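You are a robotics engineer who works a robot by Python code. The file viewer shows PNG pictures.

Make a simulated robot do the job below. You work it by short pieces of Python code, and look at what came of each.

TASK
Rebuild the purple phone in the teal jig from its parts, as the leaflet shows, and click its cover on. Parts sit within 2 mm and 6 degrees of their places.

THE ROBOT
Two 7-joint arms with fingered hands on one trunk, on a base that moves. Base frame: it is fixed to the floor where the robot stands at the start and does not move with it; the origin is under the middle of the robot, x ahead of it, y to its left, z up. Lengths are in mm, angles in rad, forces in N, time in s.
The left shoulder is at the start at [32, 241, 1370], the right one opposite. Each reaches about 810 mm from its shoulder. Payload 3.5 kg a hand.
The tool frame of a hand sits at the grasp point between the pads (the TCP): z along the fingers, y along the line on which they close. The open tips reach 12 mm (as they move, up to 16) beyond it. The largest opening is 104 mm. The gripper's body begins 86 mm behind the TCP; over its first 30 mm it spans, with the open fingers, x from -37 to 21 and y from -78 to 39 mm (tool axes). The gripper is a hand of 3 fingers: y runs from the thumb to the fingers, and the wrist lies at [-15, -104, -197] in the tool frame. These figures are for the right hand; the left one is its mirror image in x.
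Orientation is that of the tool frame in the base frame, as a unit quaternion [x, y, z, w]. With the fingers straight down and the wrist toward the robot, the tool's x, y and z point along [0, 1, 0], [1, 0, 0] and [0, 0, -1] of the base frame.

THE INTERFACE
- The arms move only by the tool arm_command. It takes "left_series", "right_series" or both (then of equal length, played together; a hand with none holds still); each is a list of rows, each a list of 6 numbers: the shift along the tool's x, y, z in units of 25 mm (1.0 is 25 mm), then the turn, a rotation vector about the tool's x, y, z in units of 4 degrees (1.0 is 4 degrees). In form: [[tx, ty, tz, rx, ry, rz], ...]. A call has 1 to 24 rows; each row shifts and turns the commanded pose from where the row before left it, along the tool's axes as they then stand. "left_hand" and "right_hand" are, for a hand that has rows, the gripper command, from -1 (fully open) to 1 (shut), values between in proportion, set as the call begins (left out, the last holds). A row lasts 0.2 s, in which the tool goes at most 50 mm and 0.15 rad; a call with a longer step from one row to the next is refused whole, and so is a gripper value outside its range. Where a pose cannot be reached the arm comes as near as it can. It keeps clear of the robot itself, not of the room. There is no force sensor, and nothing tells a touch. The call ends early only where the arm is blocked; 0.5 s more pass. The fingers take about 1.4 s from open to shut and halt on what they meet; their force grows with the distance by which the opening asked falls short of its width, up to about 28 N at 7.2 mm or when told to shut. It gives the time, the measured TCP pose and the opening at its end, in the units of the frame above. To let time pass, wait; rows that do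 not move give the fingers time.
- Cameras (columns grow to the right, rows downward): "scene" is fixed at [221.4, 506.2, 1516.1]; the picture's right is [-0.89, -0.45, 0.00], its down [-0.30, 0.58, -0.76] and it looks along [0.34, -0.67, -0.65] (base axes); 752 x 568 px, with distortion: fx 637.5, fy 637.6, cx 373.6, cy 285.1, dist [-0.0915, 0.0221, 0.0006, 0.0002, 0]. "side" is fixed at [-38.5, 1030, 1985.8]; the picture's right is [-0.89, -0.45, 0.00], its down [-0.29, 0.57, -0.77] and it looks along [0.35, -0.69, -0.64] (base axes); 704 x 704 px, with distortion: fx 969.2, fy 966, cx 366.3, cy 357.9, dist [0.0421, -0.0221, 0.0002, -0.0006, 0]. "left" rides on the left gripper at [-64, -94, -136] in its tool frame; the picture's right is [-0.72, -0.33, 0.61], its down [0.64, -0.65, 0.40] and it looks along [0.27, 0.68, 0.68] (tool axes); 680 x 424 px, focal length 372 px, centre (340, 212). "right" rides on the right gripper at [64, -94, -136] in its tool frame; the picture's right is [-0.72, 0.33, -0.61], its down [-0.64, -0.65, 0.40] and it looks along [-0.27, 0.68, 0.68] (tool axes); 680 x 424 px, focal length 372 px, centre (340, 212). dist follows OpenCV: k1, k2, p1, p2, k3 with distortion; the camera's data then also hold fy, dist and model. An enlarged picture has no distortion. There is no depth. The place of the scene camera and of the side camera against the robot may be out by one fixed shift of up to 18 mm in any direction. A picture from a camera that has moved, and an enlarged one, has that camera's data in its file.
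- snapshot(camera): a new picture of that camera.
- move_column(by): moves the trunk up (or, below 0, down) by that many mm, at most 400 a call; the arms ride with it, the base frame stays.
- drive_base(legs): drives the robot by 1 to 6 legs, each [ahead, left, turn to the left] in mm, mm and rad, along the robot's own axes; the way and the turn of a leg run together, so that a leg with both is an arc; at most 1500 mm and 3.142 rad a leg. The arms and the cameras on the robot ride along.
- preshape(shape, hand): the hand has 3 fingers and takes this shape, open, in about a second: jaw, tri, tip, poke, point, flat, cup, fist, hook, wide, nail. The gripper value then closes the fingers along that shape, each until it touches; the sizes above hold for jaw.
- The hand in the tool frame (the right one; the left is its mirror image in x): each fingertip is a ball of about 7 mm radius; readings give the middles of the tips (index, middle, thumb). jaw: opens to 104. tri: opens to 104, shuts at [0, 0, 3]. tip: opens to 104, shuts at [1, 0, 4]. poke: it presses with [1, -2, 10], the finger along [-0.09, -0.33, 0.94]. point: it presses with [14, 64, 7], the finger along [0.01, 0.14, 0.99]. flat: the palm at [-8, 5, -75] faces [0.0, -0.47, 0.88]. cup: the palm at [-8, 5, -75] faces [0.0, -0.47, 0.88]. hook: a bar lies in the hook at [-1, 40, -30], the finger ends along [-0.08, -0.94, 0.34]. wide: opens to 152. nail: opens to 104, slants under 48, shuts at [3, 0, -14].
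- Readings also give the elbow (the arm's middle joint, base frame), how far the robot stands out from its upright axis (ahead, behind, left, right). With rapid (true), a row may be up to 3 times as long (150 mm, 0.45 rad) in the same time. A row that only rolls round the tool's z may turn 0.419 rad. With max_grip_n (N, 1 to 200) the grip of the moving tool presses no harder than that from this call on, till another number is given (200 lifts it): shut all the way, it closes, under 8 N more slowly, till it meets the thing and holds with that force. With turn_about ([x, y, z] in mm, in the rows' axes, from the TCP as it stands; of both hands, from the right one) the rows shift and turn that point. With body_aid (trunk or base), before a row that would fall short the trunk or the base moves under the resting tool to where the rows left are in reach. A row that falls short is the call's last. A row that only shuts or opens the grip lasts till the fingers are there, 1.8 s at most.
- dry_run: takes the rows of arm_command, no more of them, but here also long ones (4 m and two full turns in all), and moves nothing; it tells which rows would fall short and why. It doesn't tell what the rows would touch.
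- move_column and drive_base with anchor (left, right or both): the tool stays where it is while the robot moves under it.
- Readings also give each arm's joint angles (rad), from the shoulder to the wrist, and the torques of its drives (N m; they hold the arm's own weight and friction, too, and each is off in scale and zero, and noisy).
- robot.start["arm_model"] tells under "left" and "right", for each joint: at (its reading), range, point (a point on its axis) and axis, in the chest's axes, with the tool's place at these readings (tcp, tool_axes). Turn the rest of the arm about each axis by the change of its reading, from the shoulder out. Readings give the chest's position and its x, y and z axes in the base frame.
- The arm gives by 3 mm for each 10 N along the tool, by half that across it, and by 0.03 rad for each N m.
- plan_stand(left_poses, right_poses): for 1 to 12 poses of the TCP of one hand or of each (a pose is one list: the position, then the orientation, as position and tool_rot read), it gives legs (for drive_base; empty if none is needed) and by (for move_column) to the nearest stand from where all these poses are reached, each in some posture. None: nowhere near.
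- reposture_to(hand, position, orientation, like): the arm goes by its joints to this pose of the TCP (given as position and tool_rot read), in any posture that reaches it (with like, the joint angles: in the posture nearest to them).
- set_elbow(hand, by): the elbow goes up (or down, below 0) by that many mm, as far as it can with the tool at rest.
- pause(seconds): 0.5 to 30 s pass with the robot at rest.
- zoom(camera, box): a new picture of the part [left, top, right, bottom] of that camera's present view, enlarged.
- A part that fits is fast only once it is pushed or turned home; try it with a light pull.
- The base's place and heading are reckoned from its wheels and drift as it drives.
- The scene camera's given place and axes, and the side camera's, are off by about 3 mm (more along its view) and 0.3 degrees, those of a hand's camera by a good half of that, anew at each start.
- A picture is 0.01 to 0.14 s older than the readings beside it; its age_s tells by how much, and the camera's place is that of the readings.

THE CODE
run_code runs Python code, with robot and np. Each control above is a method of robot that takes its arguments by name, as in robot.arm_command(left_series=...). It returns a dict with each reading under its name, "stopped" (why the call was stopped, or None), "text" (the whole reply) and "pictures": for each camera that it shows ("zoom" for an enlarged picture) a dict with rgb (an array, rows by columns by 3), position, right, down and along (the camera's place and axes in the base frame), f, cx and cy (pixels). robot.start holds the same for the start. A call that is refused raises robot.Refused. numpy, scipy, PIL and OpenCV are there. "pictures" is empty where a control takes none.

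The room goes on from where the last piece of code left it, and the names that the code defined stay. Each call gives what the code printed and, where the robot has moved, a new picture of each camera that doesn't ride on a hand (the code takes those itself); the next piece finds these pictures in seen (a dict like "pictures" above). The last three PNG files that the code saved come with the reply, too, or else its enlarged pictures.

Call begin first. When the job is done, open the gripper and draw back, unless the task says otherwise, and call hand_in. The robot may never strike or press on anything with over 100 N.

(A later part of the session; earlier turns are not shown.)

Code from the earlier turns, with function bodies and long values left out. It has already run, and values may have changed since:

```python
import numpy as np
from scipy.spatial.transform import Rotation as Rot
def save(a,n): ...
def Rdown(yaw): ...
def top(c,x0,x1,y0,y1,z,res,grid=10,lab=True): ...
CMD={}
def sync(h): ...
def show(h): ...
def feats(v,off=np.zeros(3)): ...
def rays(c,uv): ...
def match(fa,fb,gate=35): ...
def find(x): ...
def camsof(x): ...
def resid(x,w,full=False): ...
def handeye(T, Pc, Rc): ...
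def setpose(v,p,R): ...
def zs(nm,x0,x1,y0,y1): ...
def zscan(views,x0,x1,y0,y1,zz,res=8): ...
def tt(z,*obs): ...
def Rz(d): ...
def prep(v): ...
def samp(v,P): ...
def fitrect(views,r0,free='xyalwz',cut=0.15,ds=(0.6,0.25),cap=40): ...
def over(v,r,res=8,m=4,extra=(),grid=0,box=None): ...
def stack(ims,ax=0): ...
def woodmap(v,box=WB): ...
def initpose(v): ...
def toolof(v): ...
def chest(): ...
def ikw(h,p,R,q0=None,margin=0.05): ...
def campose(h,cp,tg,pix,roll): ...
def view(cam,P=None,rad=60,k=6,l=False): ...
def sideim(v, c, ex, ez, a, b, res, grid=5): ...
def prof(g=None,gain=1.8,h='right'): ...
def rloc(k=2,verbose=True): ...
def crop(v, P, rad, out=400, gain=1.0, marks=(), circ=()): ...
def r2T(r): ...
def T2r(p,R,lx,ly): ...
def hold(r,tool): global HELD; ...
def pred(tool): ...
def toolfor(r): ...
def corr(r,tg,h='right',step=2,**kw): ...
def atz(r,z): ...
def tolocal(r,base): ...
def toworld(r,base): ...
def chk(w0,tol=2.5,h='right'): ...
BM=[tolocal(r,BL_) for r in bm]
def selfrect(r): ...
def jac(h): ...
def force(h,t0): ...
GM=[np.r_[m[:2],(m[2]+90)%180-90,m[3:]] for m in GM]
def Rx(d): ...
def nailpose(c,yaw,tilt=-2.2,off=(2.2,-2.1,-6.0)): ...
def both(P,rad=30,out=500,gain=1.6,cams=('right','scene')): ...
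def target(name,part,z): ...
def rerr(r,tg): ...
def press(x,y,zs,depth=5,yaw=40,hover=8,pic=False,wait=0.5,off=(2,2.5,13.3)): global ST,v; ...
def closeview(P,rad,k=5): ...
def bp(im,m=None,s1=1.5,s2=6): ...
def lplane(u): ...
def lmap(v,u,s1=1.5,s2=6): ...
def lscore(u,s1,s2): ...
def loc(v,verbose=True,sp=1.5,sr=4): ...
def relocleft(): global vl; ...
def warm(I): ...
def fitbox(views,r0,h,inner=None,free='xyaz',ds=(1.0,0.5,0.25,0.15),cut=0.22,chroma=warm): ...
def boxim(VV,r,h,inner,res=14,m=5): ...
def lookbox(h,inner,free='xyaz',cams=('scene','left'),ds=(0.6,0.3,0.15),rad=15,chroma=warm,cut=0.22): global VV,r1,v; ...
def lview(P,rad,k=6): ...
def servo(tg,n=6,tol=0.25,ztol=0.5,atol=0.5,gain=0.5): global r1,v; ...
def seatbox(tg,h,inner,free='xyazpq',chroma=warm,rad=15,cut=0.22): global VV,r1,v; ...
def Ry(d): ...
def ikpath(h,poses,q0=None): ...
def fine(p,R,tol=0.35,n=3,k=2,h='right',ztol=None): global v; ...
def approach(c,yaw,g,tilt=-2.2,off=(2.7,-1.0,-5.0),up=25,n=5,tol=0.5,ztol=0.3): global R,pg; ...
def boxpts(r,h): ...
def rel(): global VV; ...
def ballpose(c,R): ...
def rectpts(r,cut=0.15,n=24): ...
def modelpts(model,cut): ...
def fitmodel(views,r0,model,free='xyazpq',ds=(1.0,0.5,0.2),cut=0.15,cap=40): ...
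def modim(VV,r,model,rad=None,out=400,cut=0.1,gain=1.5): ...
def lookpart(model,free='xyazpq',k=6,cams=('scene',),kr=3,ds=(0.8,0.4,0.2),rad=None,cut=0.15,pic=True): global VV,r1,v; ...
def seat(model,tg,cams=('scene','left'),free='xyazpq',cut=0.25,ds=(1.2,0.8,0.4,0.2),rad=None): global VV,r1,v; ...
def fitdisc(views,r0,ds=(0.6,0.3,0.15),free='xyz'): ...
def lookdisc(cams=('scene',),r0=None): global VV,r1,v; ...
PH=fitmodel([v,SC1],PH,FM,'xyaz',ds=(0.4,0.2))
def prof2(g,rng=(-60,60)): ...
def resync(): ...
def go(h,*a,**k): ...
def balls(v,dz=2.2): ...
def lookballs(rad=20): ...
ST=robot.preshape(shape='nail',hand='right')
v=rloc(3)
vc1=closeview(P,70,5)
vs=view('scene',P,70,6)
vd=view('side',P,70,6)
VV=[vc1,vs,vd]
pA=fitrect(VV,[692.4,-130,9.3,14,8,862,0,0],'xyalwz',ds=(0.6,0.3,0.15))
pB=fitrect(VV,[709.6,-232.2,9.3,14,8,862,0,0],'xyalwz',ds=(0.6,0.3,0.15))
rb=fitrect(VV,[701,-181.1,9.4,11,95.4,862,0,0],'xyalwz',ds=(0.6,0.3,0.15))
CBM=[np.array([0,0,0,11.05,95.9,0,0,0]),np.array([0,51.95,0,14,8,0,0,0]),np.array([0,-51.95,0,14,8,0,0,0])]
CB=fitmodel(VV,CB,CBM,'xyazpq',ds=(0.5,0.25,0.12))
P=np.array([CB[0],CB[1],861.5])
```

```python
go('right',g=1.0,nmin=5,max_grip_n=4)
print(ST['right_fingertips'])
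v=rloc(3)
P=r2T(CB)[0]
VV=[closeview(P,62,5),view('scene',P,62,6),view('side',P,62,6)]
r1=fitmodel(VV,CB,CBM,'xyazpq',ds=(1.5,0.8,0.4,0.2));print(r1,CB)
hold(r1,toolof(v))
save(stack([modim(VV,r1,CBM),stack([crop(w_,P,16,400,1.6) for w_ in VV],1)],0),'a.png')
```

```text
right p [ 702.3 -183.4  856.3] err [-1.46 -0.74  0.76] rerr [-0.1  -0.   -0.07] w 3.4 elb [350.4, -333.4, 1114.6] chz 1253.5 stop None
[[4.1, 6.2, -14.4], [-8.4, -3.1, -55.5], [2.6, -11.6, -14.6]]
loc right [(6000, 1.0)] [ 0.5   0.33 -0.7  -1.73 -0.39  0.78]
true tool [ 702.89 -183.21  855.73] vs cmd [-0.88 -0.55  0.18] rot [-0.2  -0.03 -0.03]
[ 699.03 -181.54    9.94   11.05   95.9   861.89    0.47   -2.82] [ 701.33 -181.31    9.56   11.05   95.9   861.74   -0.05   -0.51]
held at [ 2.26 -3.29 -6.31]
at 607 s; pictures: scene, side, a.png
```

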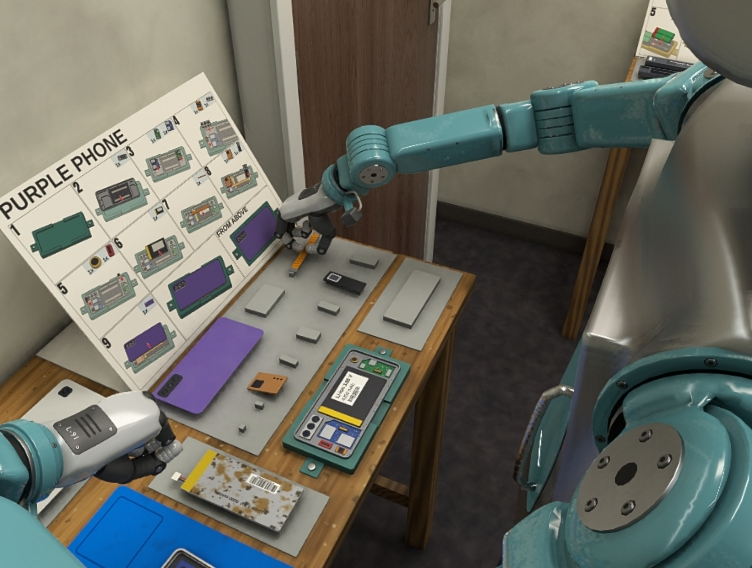

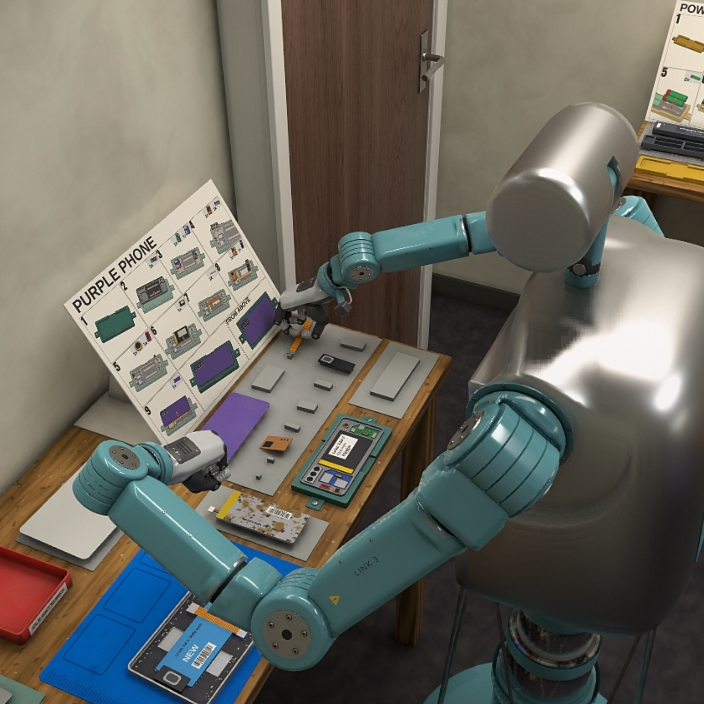

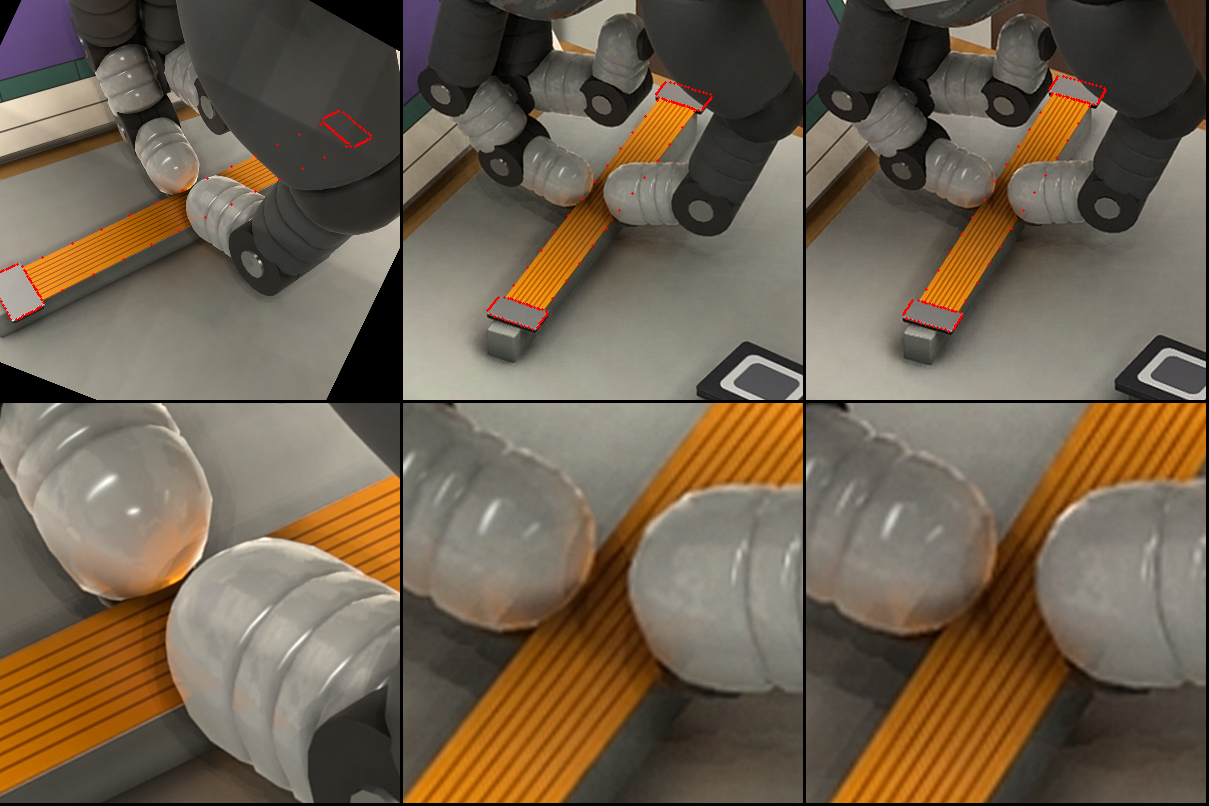

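```python
go('right',CMD['right'][0]+[0,0,6],step=1.5)
print(ST['right_fingertips'])
def lookcb(cams=('scene','side'),ds=(2.5,1.5,0.8,0.4,0.2)):
    global v,VV,r1
    v=rloc(3);r0=pred(toolof(v));P=r2T(r0)[0]
    VV=[closeview(P,62,5)]+[lview(P,62,5) if c=='left' else view(c,P,62,6) for c in cams]
    r1=fitmodel(VV,r0,CBM,'xyazpq',ds=ds);print('pred',r0,'\nfit ',r1)
    save(stack([modim(VV,r1,CBM),stack([crop(w_,P,16,400,1.6) for w_ in VV],1)],0),'a.png')
lookcb()
```

```text
right p [ 703.4 -182.5  860. ] err [-0.36  0.16 -1.54] rerr [-0.1  -0.   -0.07] w 3.3 elb [348.8, -333.2, 1119.1] chz 1253.5 stop None
[[4.1, 6.2, -14.4], [-8.4, -3.1, -55.5], [2.6, -11.6, -14.6]]
loc right [(6000, 0.99)] [-0.17 -0.54  1.31 -2.12 -0.95 -0.07]
true tool [ 703.35 -183.33  861.52] vs cmd [-0.42 -0.67 -0.02] rot [-0.22 -0.06 -0.08]
pred [ 699.49 -181.66    9.89   11.05   95.9   867.68    0.44   -2.85] 
fit  [ 699.72 -181.66   10.13   11.05   95.9   867.32    1.41   -3.75]
at 608 s; pictures: scene, side, a.png
```

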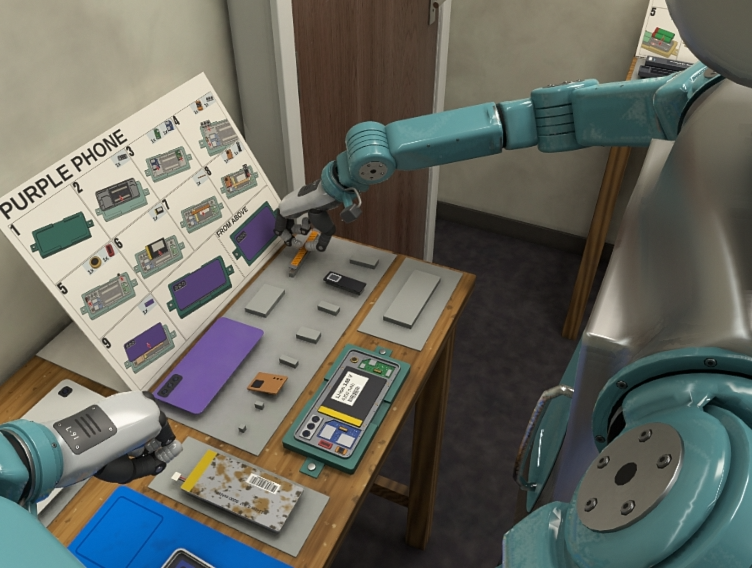

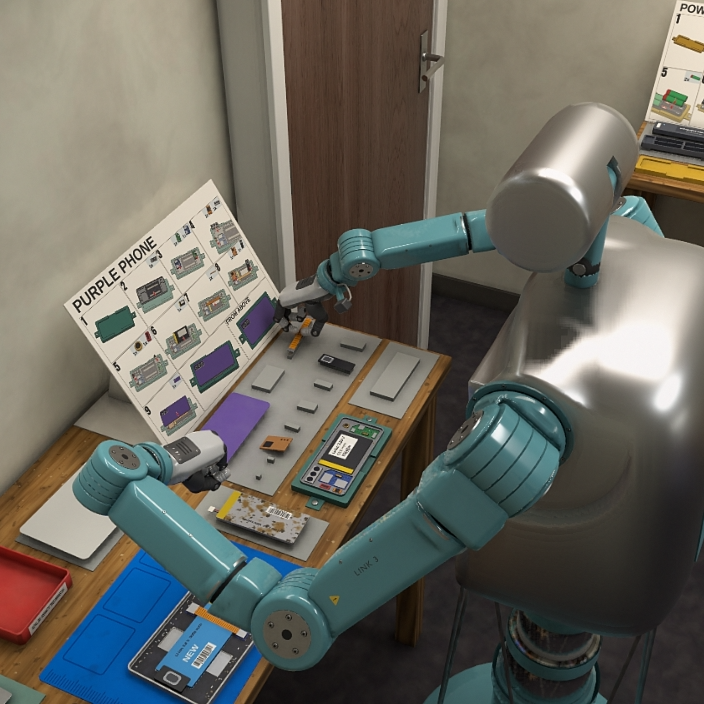

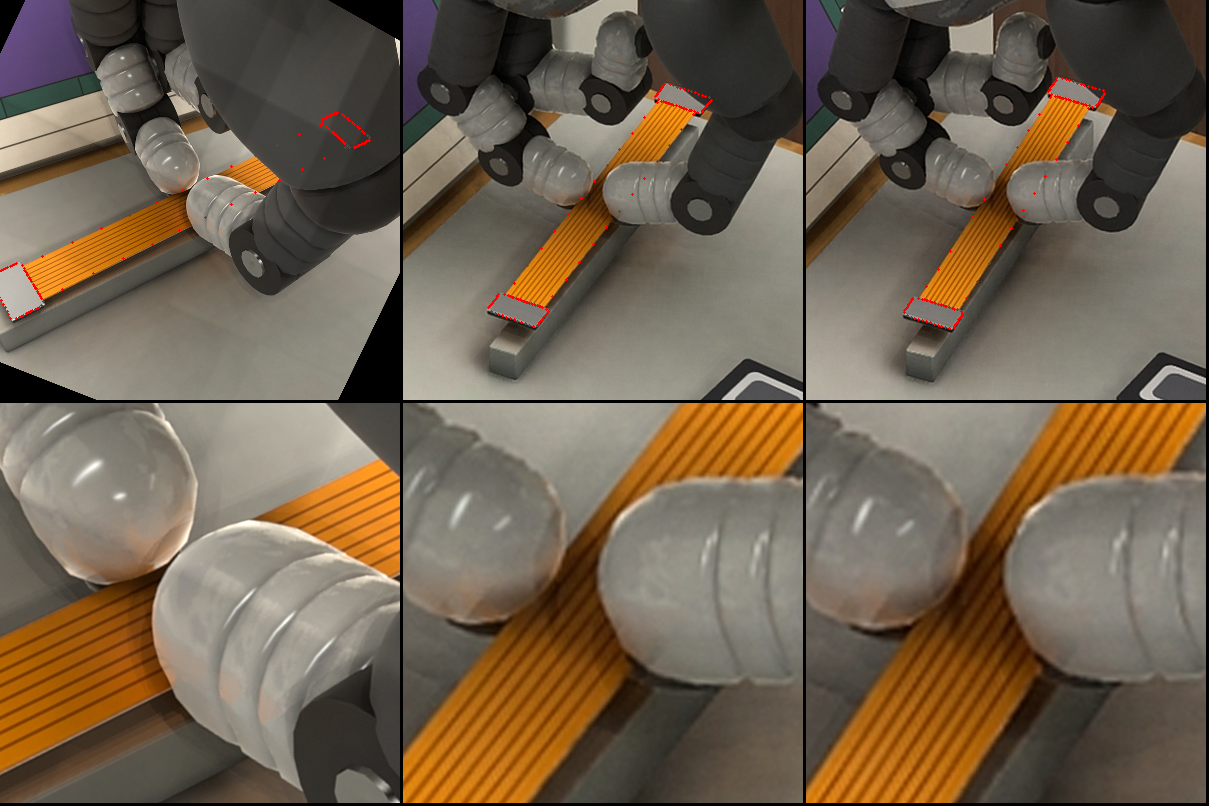

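```python
hold(r1,toolof(v))
c1=toworld(np.array([-12.1,42.9,0,10,2.5,-3,0,0]),PH);c2=toworld(np.array([-12.2,-60.5,0,10,2.5,-3,0,0]),PH);print(c1,c2)
VC=[]
ims=[]
for c in (c1,c2):
    P=r2T(c)[0]
    vv=[view('scene',P,14,6),view('side',P,14,6),lview(P,14,6)];VC.append(vv)
    ims.append(stack([top(w_,P[0]-11,P[0]+11,P[1]-11,P[1]+11,861.4,20,grid=5) for w_ in vv],1))
save(stack(ims,0),'a.png')
print(BM,GM)
```

```text
held at [ 2.22 -3.08 -5.94]
[469.38 100.42   2.71  10.     2.5  861.4    0.     0.  ] [474.17  -2.87   2.71  10.     2.5  861.4    0.     0.  ]
loc left [(20000, 0.85)] [-0.1  -2.91 -2.51 -1.27 -0.95  2.58]
[array([13.62,  3.9 , -0.06, 13.87, 18.87,  1.52,  0.  ,  0.  ]), array([-11.84,   5.95,   0.1 ,  17.82,  14.84,   1.51,   0.  ,   0.  ]), array([-1.44, -8.03, -0.19,  9.91,  2.45,  1.62,  0.  ,  0.  ]), array([ 0.  ,  0.  ,  0.  , 45.72, 30.97,  0.  ,  0.  ,  0.  ])] [array([-19.09,   1.92,   0.37,   4.78,  11.82,   1.53,   0.  ,   0.  ]), array([ 7.85, -5.97,  0.45,  8.83,  9.36,  1.59,  0.  ,  0.  ]), array([17.8 ,  4.9 ,  1.67,  5.82,  7.92,  1.57,  0.  ,  0.  ]), array([-4.13,  4.96, -0.14,  9.98,  2.39,  1.71,  0.  ,  0.  ]), array([ 0.  ,  0.  ,  0.  , 45.62, 21.88,  0.  ,  0.  ,  0.  ])]
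at 608 s; pictures: a.png
```

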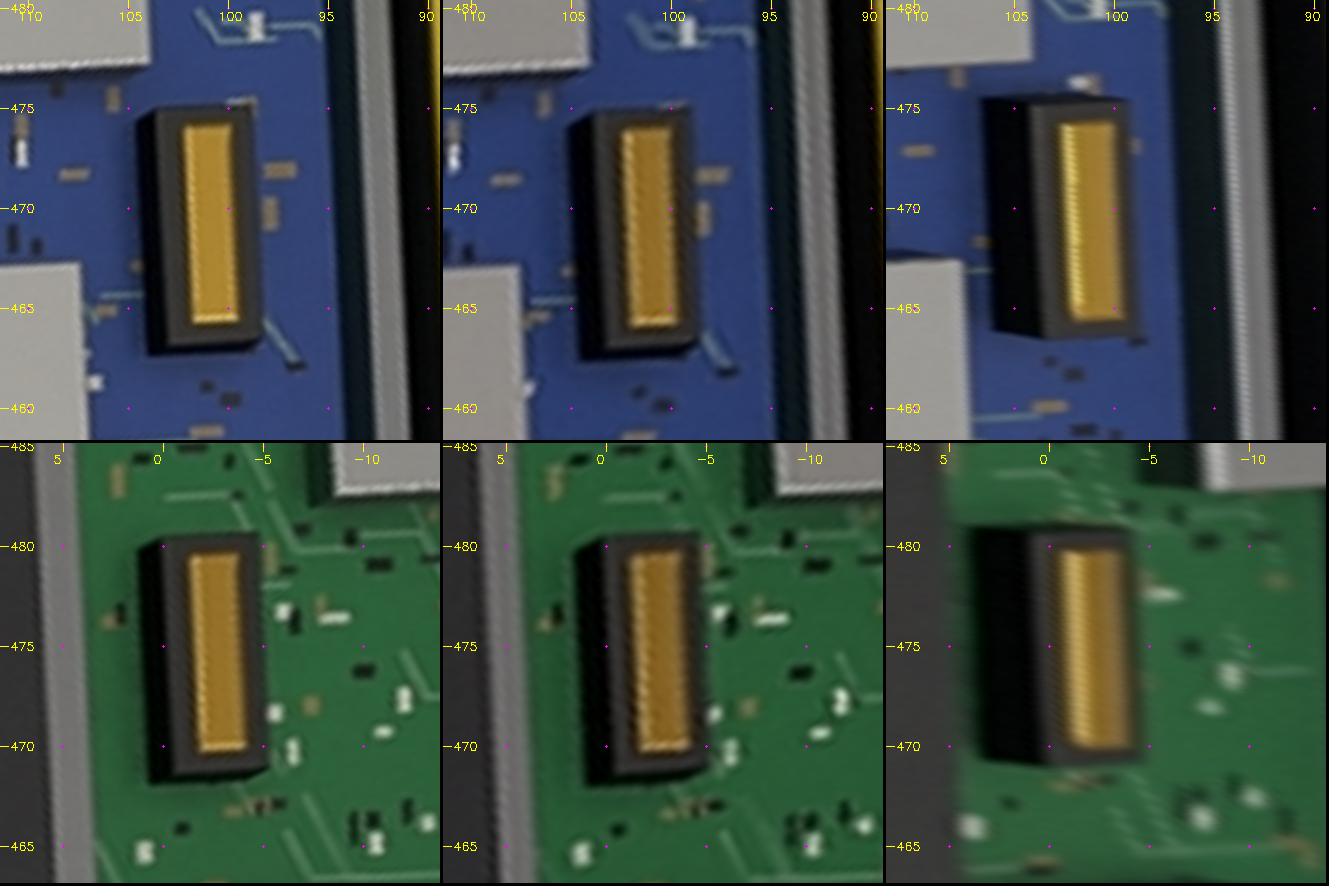

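```python
k1=fitrect(VC[0],[469.3,100.9,2.7,9.95,2.45,861.4,0,0],'xyaz',ds=(0.4,0.2));k2=fitrect(VC[1],[474.7,-2.65,2.7,9.95,2.45,861.4,0,0],'xyaz',ds=(0.4,0.2));print(k1,k2)
m=(k1[:2]+k2[:2])/2;d=k1[:2]-k2[:2];print(m,np.linalg.norm(d),np.degrees(np.arctan2(-d[0],d[1])))
tgc=np.array([m[0],m[1],2.85,11.05,95.9,863.0,0,0]);print(tolocal(tgc,PH))
resync()
pt,Rt=toolfor(atz(tgc,875));print(pt,Rt)
go('right',CMD['right'][0]+[-6,0,32],step=8,v=False)
go('right',pt+[0,0,22],Rt,step=22,v=False)
go('right',pt,Rt,step=8)
lookcb(cams=('scene','left'));hold(r1,toolof(v))
```

```text
[469.25 100.77   2.78   9.95   2.45 861.13   0.     0.  ] [474.84  -2.95   3.26   9.95   2.45 861.09   0.     0.  ]
[472.05  48.91] 103.86915519273738 3.0849643457747495
[-11.87  -8.68   0.14  11.05  95.9   -1.4    0.     0.  ]
[475.04  46.7  869.01] [[-0.04  1.   -0.03]
 [ 1.    0.04 -0.02]
 [-0.02 -0.03 -1.  ]]
right p [473.9  46.  868.6] err [-1.14 -0.7  -0.41] rerr [-0.34  0.01  0.21] w 3.1 elb [344.5, -245.5, 1037.1] chz 1252.9 stop None
loc right [(19788, 0.91)] [ 0.03 -0.33  0.38  1.86  0.28  0.62]
true tool [473.93  45.98 868.84] vs cmd [-1.11 -0.72 -0.18] rot [-0.23  0.02  0.24]
loc left [(20000, 0.82)] [-0.16 -2.91 -2.55 -1.32 -1.    2.62]
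pred [470.94  48.2    3.09  11.05  95.9  874.81  -0.23   0.02] 
fit  [470.39  48.32   3.05  11.05  95.9  875.17   0.41  -0.17]
held at [ 2.35 -3.63 -6.28]
at 614 s; pictures: scene, side, a.png
```

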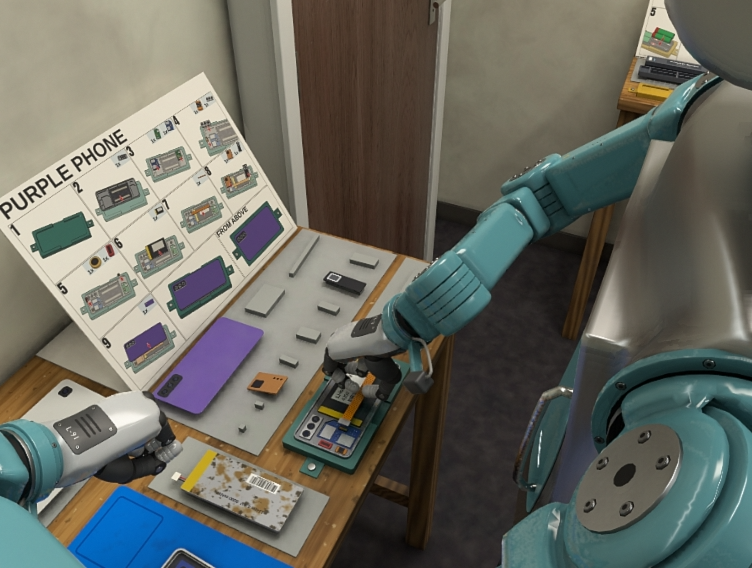

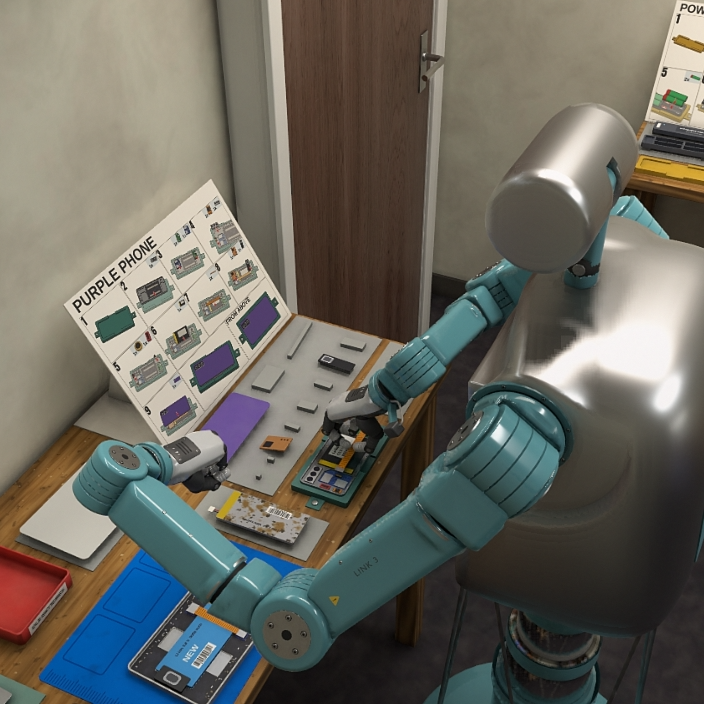

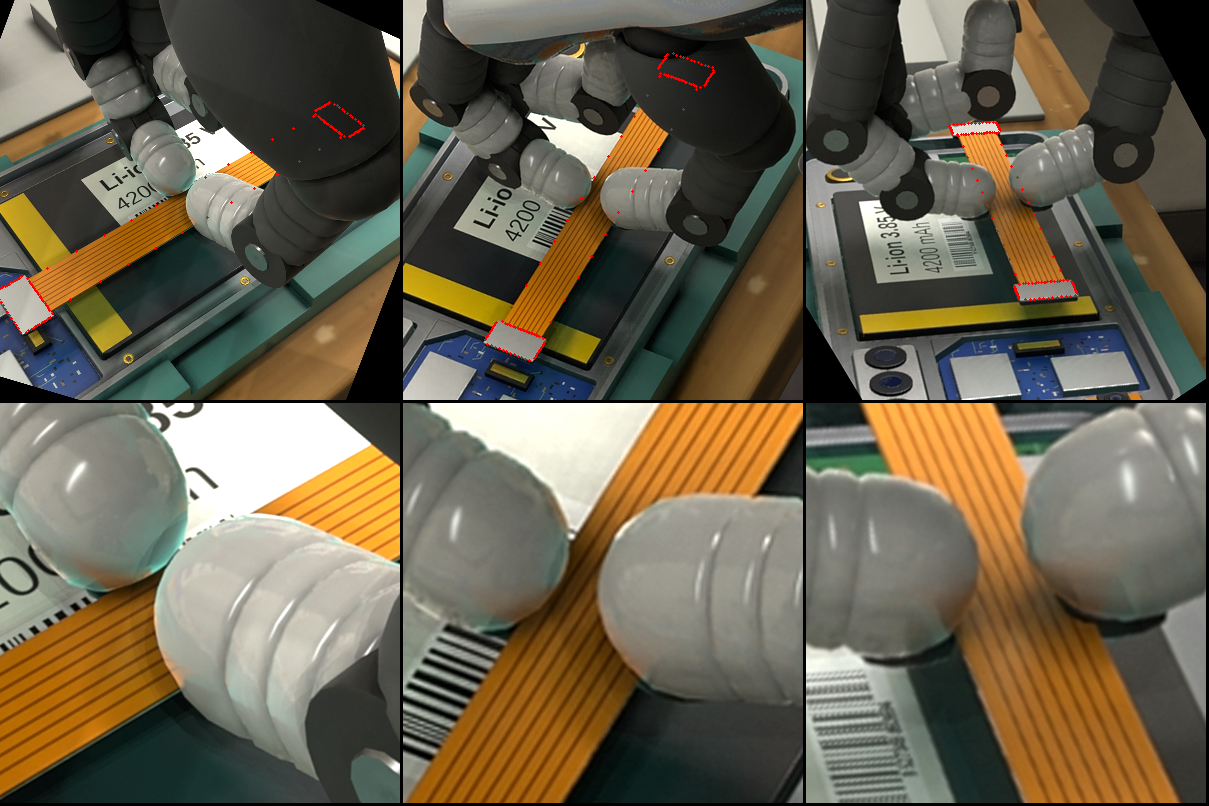

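```python
tgc[:3]=[472.0,49.0,2.9]
def trim(tg,look,n=5,tol=0.3,ztol=0.4,atol=0.35):
    for i in range(n):
        look();hold(r1,toolof(v))
        e,a=rerr(r1,tg);print(i,'err',e,a)
        if np.abs(e[:2]).max()<tol and abs(e[2])<ztol and abs(a[2])<atol: return True
        if i==n-1: return False
        e=np.sign(e)*np.maximum(np.abs(e)*0.5,np.abs(e)-0.4);a=np.sign(a)*np.maximum(np.abs(a)*0.3,np.abs(a)-0.3)
        p,R_=r2T(r1);pc,Rc=CMD['right'];dR=Rot.from_rotvec(a,degrees=True).as_matrix()
        go('right',p+e+dR@(pc-p),dR@Rc,step=2,v=False)
corr(r1,atz(tgc,867.5),step=3,v=False)
print(trim(atz(tgc,864.5),lambda:lookcb(cams=('scene','left'),ds=(1.2,0.6,0.3,0.15))))
show('right')
```

```text
corr [ 1.61  0.68 -7.67] [-0.41  0.17 -0.15]
loc right [(18557, 0.87)] [-0.88 -0.47  0.37  1.19  2.17  0.42]
true tool [475.95  46.03 860.69] vs cmd [-0.68 -1.29 -0.65] rot [ 0.15 -0.2   0.38]
loc left [(20000, 0.82)] [-0.18 -2.94 -2.51 -1.26 -0.95  2.69]
pred [472.4   48.38   3.04  11.05  95.9  867.02   0.38  -0.23] 
fit  [472.36  48.38   3.02  11.05  95.9  866.91   0.53  -0.54]
held at [ 2.36 -3.67 -6.17]
0 err [-0.36  0.62 -2.41] [-0.53  0.54 -0.12]
loc right [(18015, 0.9)] [ 0.1  -0.63  0.71  3.76  2.49 -0.25]
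true tool [476.04  45.76 858.63] vs cmd [-0.38 -1.84 -0.69] rot [ 0.19  0.04 -0.11]
loc left [(20000, 0.83)] [-0.11 -2.87 -2.53 -1.3  -1.11  2.57]
pred [472.52  48.17   2.5   11.05  95.9  864.87   0.34  -0.05] 
fit  [472.57  48.17   2.55  11.05  95.9  865.02   0.25   0.21]
held at [ 2.36 -3.63 -6.32]
1 err [-0.57  0.83 -0.52] [-0.25 -0.21  0.35]
loc right [(18352, 0.87)] [-0.56 -0.69  0.87  3.47  1.9   0.12]
true tool [475.59  46.5  858.66] vs cmd [-0.56 -1.54 -0.4 ] rot [ 0.24  0.07 -0.19]
loc left [(20000, 0.84)] [-0.13 -2.86 -2.53 -1.28 -0.97  2.59]
pred [472.11  48.9    2.57  11.05  95.9  865.05   0.23   0.17] 
fit  [472.08  48.9    2.55  11.05  95.9  865.04   0.27   0.14]
held at [ 2.36 -3.66 -6.31]
2 err [-0.08  0.1  -0.54] [-0.27 -0.15  0.35]
loc right [(18439, 0.85)] [-0.82 -0.31  0.49  0.84  0.1   0.07]
true tool [475.77  46.71 858.32] vs cmd [-0.34 -1.38 -0.47] rot [0.34 0.02 0.1 ]
loc left [(20000, 0.84)] [ 0.01 -2.86 -2.54 -1.18 -0.81  2.47]
pred [472.23  49.08   2.95  11.05  95.9  864.7    0.29   0.05] 
fit  [472.16  49.11   2.97  11.05  95.9  864.78   0.15  -0.67]
held at [ 2.38 -3.73 -6.38]
3 err [-0.16 -0.11 -0.28] [-0.15  0.67 -0.07]
True
right p [476.6  46.9 857.9] err [ 0.49 -1.19 -0.9 ] rerr [0.29 0.02 0.1 ] w 3.3 elb [346.9, -240.9, 1037.3] chz 1252.7 stop None
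at 616 s; pictures: scene, side, a.png
```

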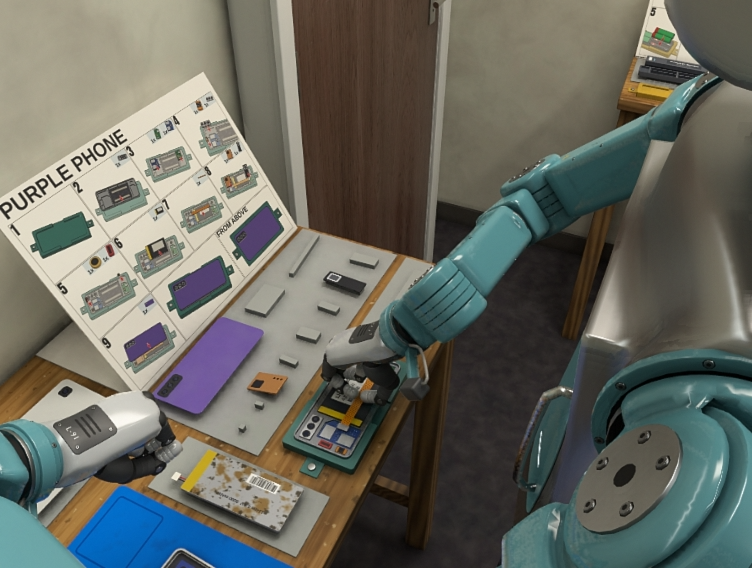

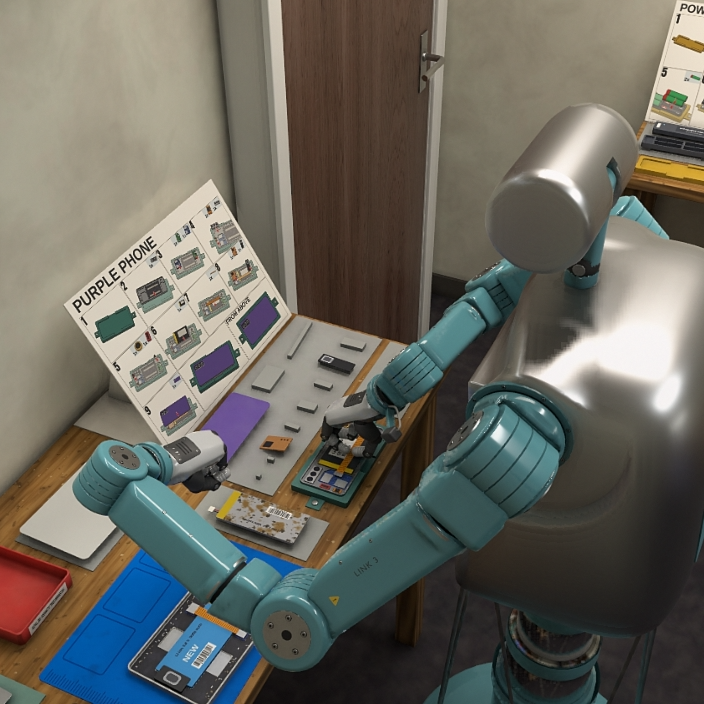

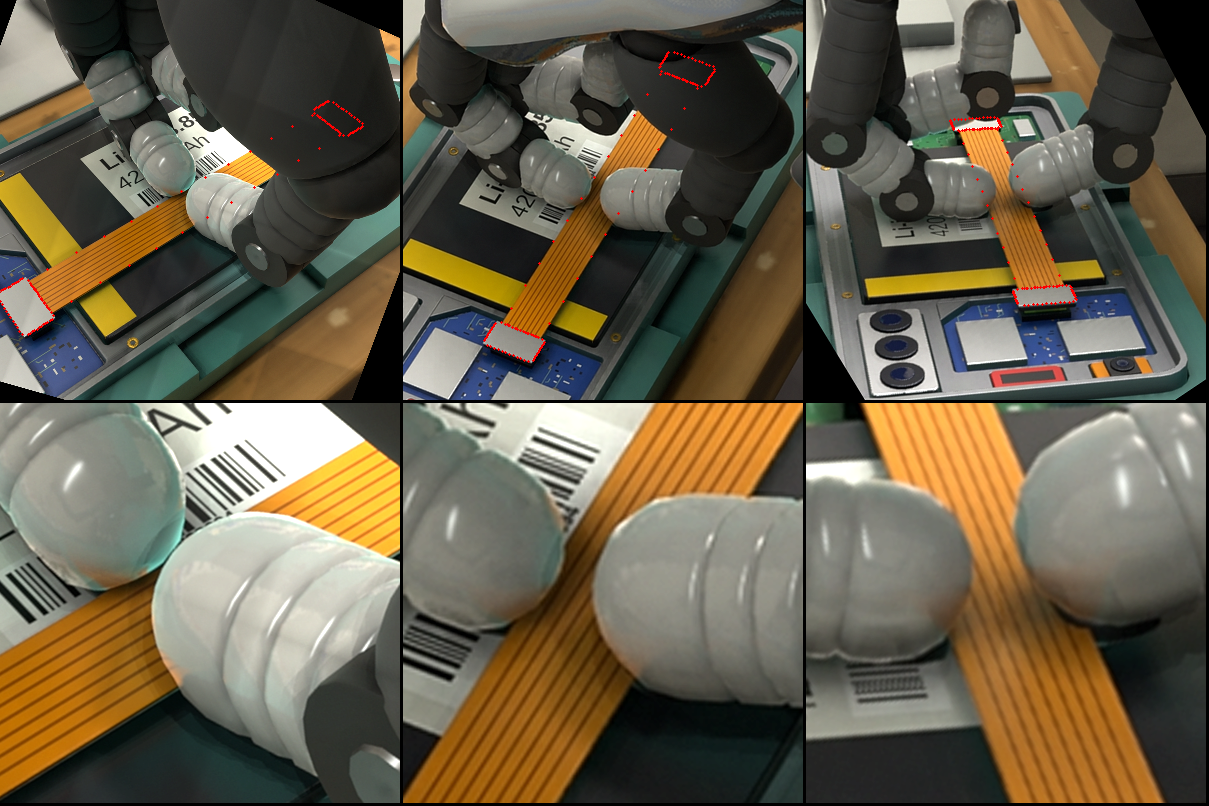

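```python
go('right',g=0.62,nmin=3)
def seatcb(cams=('scene','left')):
    global v,VV,r1
    v=rloc(3);resync();P=r2T(tgc)[0]
    VV=[closeview(P,62,5)]+[lview(P,62,5) if c=='left' else view(c,P,62,6) for c in cams]
    r1=fitmodel(VV,tgc,CBM,'xyazpq',ds=(2,1.2,0.6,0.3,0.15));print('tg ',tgc,'\nfit',r1)
    save(stack([modim(VV,r1,CBM),stack([crop(w_,[469.3,100.8,862],14,400,1.6) for w_ in VV],1)],0),'a.png')
seatcb()
```

```text
right p [476.8  48.  858.1] err [ 0.69 -0.09 -0.7 ] rerr [ 0.38 -0.06  0.18] w 22.3 elb [347.2, -243.9, 1040.6] chz 1252.7 stop None
loc right [(18231, 0.88)] [-0.5  -1.6   0.69  0.92  1.31  0.82]
true tool [476.17  46.61 858.61] vs cmd [ 0.06 -1.48 -0.19] rot [0.43 0.01 0.22]
loc left [(20000, 0.84)] [-0.19 -2.88 -2.55 -1.37 -1.1   2.69]
tg  [472.    49.     2.9   11.05  95.9  863.     0.     0.  ] 
fit [468.5   49.38   7.84  11.05  95.9  864.19   0.59   5.14]
at 618 s; pictures: scene, side, a.png
```

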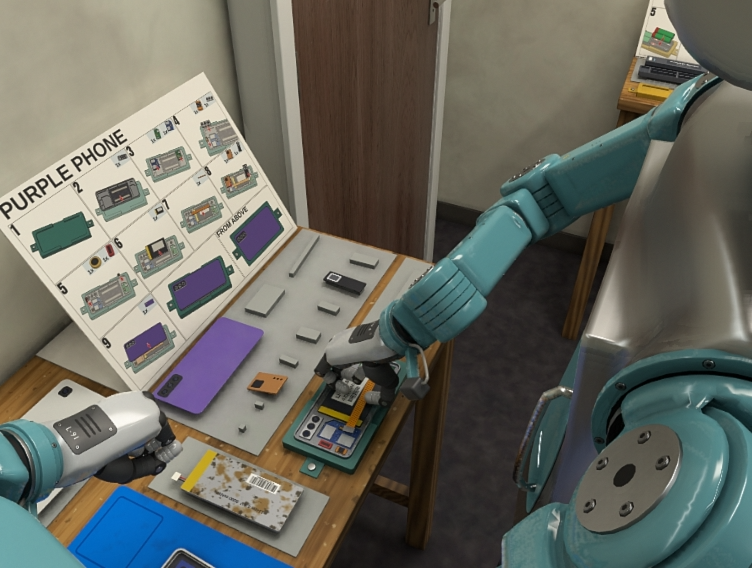

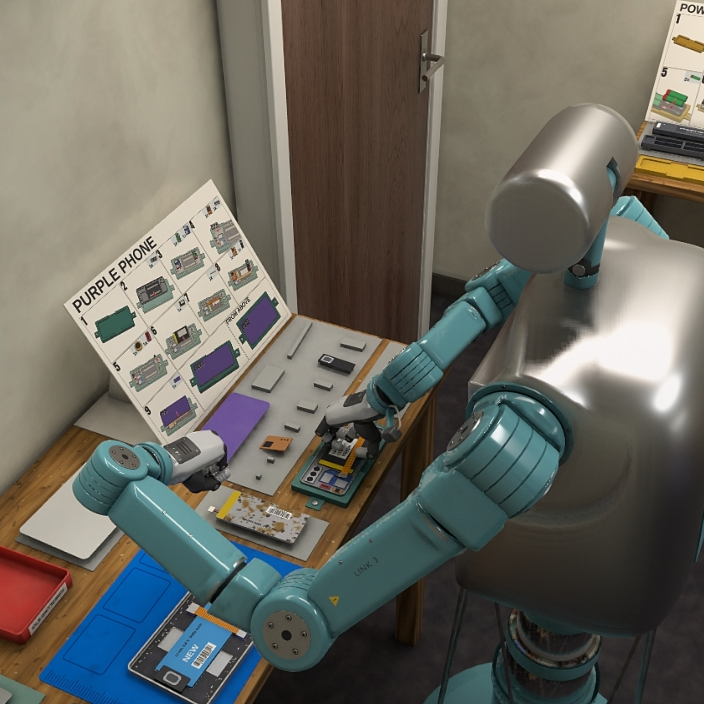

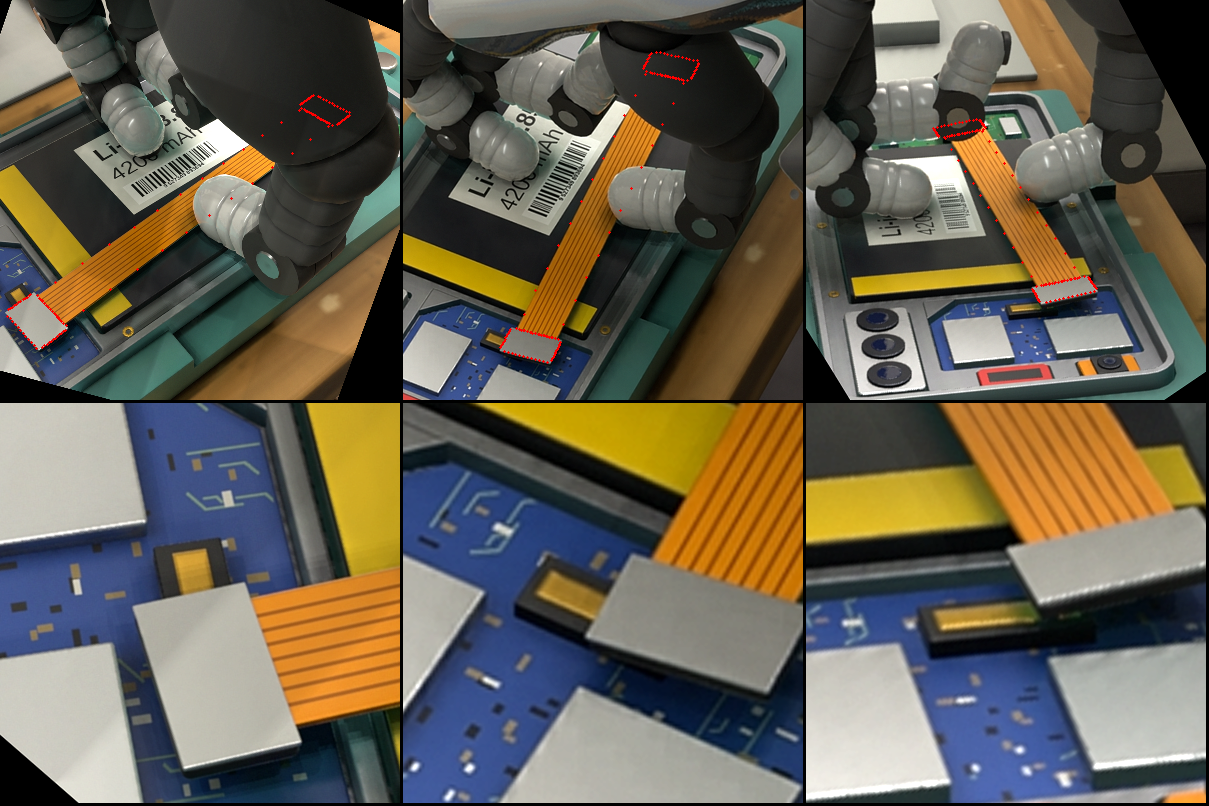

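```python
print(ST['right_fingertips'])
P1=np.array([461,49,864.5]);P2=np.array([475,-3,864])
ims=[]
for P in (P1,P2):
    ims.append(stack([crop(w_,P,18,460,1.6) for w_ in [closeview(P,20,6),view('side',P,20,6),lview(P,20,6)]],1))
save(stack(ims,0),'a.png')
```

```text
[[2.6, 19.3, -13.5], [-8.8, -3.9, -46.6], [3.4, -18.2, -14.3]]
at 618 s; pictures: a.png
```

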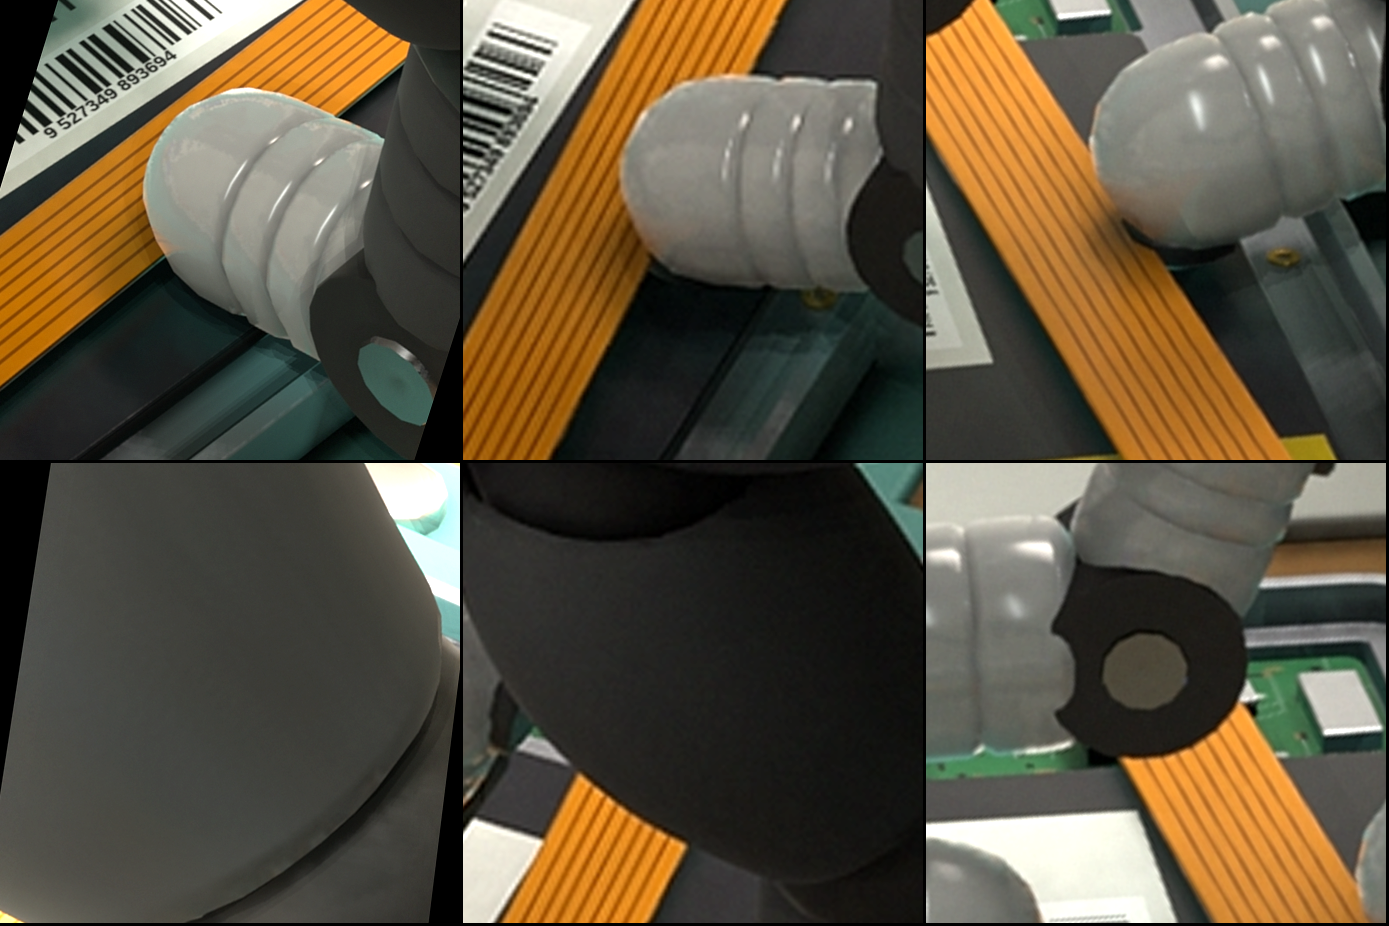

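```python
go('right',CMD['right'][0]+[-2.5,0,0],g=0.5,nmin=2)
tg_=tgc.copy()
def seatcb(r0,cams=('scene','left')):
    global v,VV,r1
    v=rloc(3);resync();P=r2T(tgc)[0]
    VV=[closeview(P,62,5)]+[lview(P,62,5) if c=='left' else view(c,P,62,6) for c in cams]
    r1=fitmodel(VV,r0,CBM,'xyazpq',ds=(2,1.2,0.6,0.3,0.15));print('tg ',tgc,'\nfit',r1)
    save(stack([modim(VV,r1,CBM),stack([crop(w_,[469.3,100.8,862],14,400,1.6) for w_ in VV],1),stack([crop(w_,[474.8,-2.9,862],14,400,1.6) for w_ in VV],1)],0),'a.png')
seatcb(r1)
```

```text
right p [472.7  46.8 858.1] err [-0.97  0.19 -0.51] rerr [-0.21 -0.08  0.12] w 26.7 elb [345.6, -243.8, 1036.4] chz 1252.7 stop None
loc right [(18544, 0.86)] [ 0.7  -0.14  0.9   2.76  1.08 -2.84]
true tool [473.07  46.77 858.71] vs cmd [-0.61  0.16  0.11] rot [-0.05 -0.01 -0.04]
loc left [(20000, 0.84)] [-0.13 -2.94 -2.5  -1.15 -1.05  2.57]
tg  [472.    49.     2.9   11.05  95.9  863.     0.     0.  ] 
fit [463.63  48.49   8.14  11.05  95.9  862.29   0.71  -0.11]
at 619 s; pictures: scene, side, a.png
```

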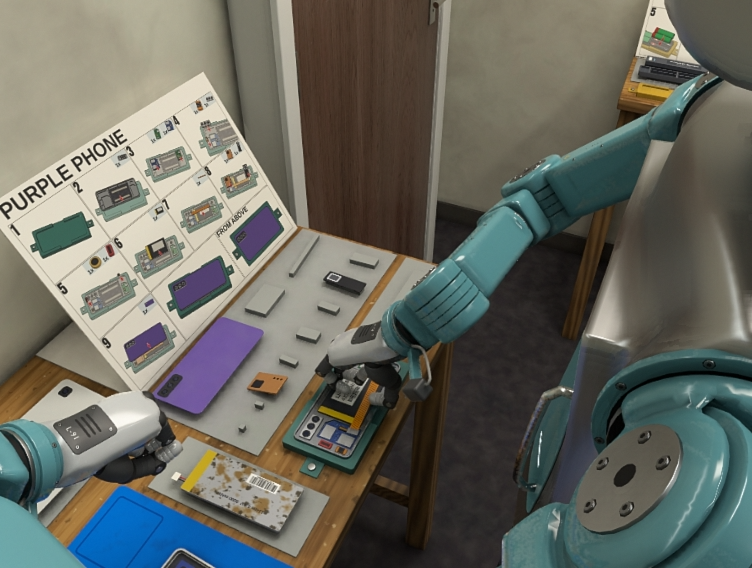

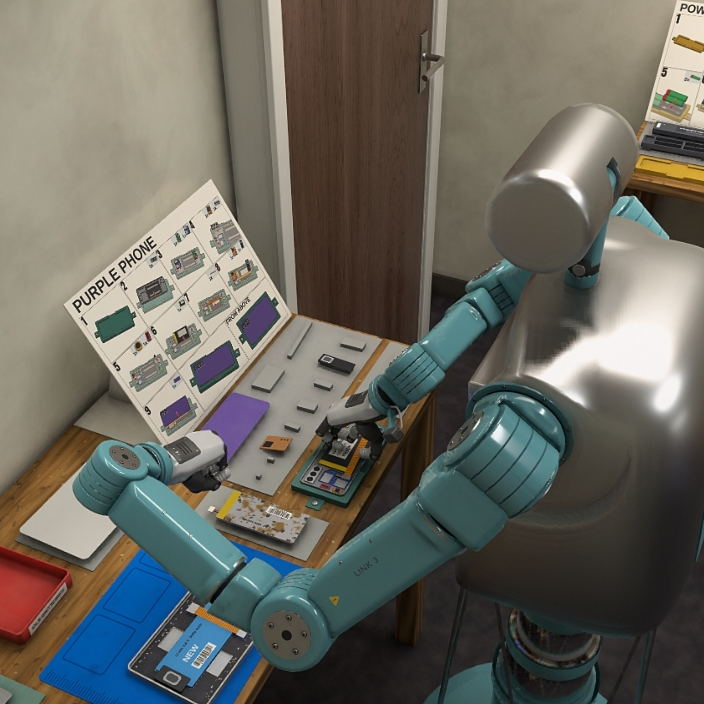

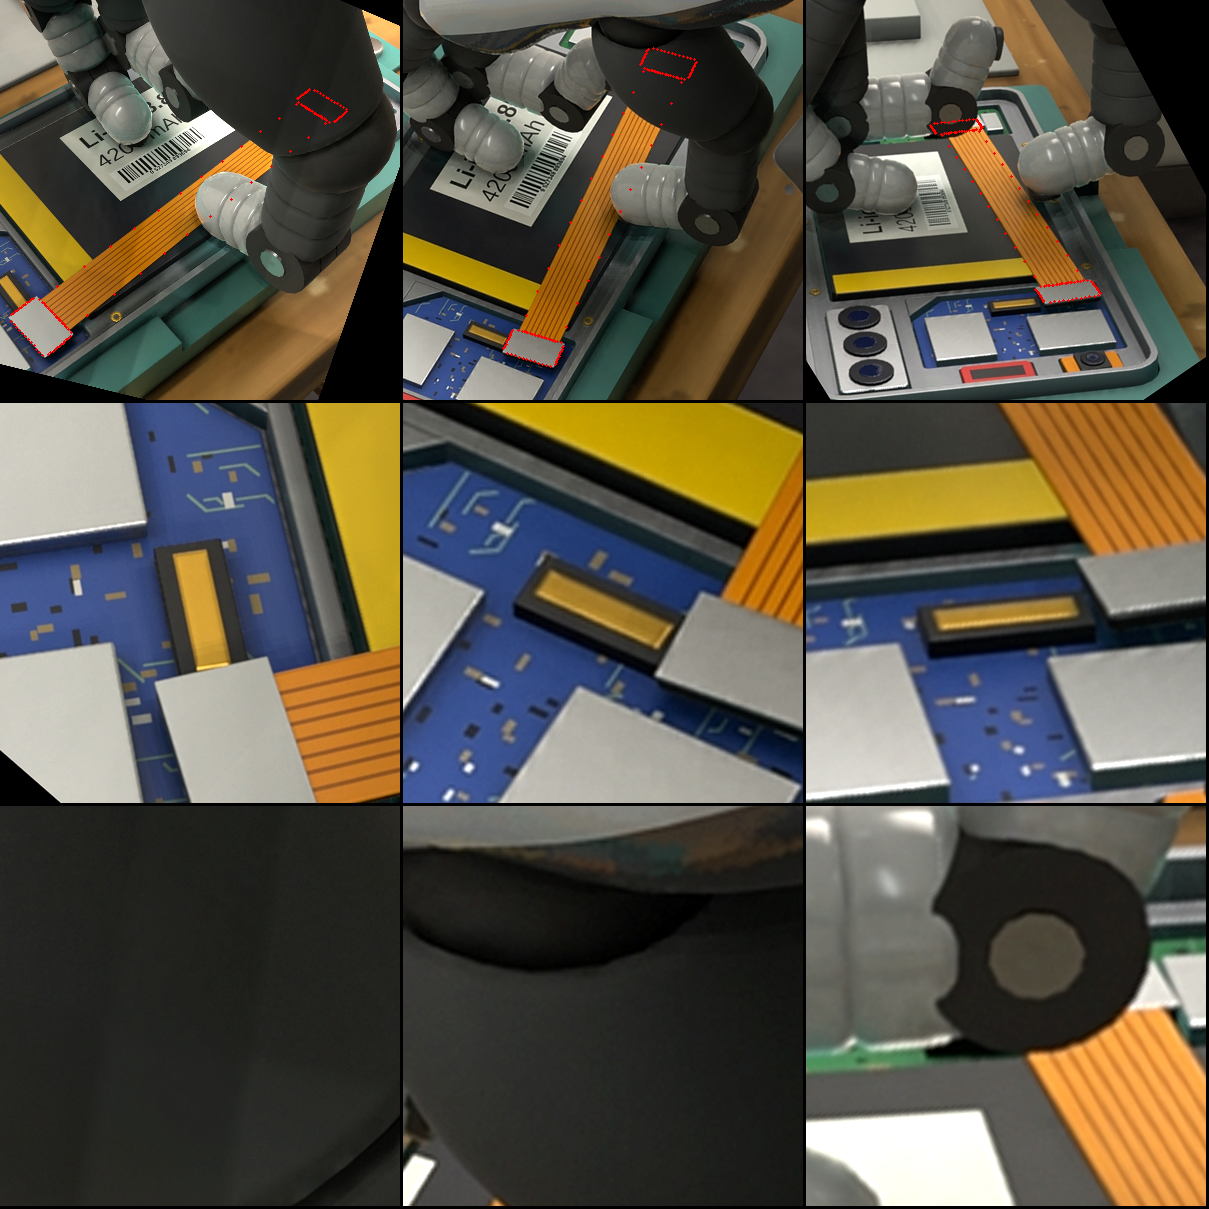

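```python
go('right',CMD['right'][0]+[-0.5,0,30],step=4,v=False)
go('right',[535,-45,925],Rdown(25),step=25,v=False)
seatcb(r1,cams=('scene','left','side'))
```

```text
loc right [(20000, 0.95), (6000, 0.97)] [-0.37 -0.61  0.03 -0.73 -0.24  2.96]
true tool [534.62 -44.67 925.47] vs cmd [-0.38  0.33  0.47] rot [-0.55  0.04 -0.08]
loc left [(20000, 0.83)] [-0.03 -2.98 -2.48 -1.37 -0.73  2.61]
tg  [472.    49.     2.9   11.05  95.9  863.     0.     0.  ] 
fit [463.34  48.59   7.81  11.05  95.9  863.02   0.     0.18]
at 623 s; pictures: scene, side, a.png
```

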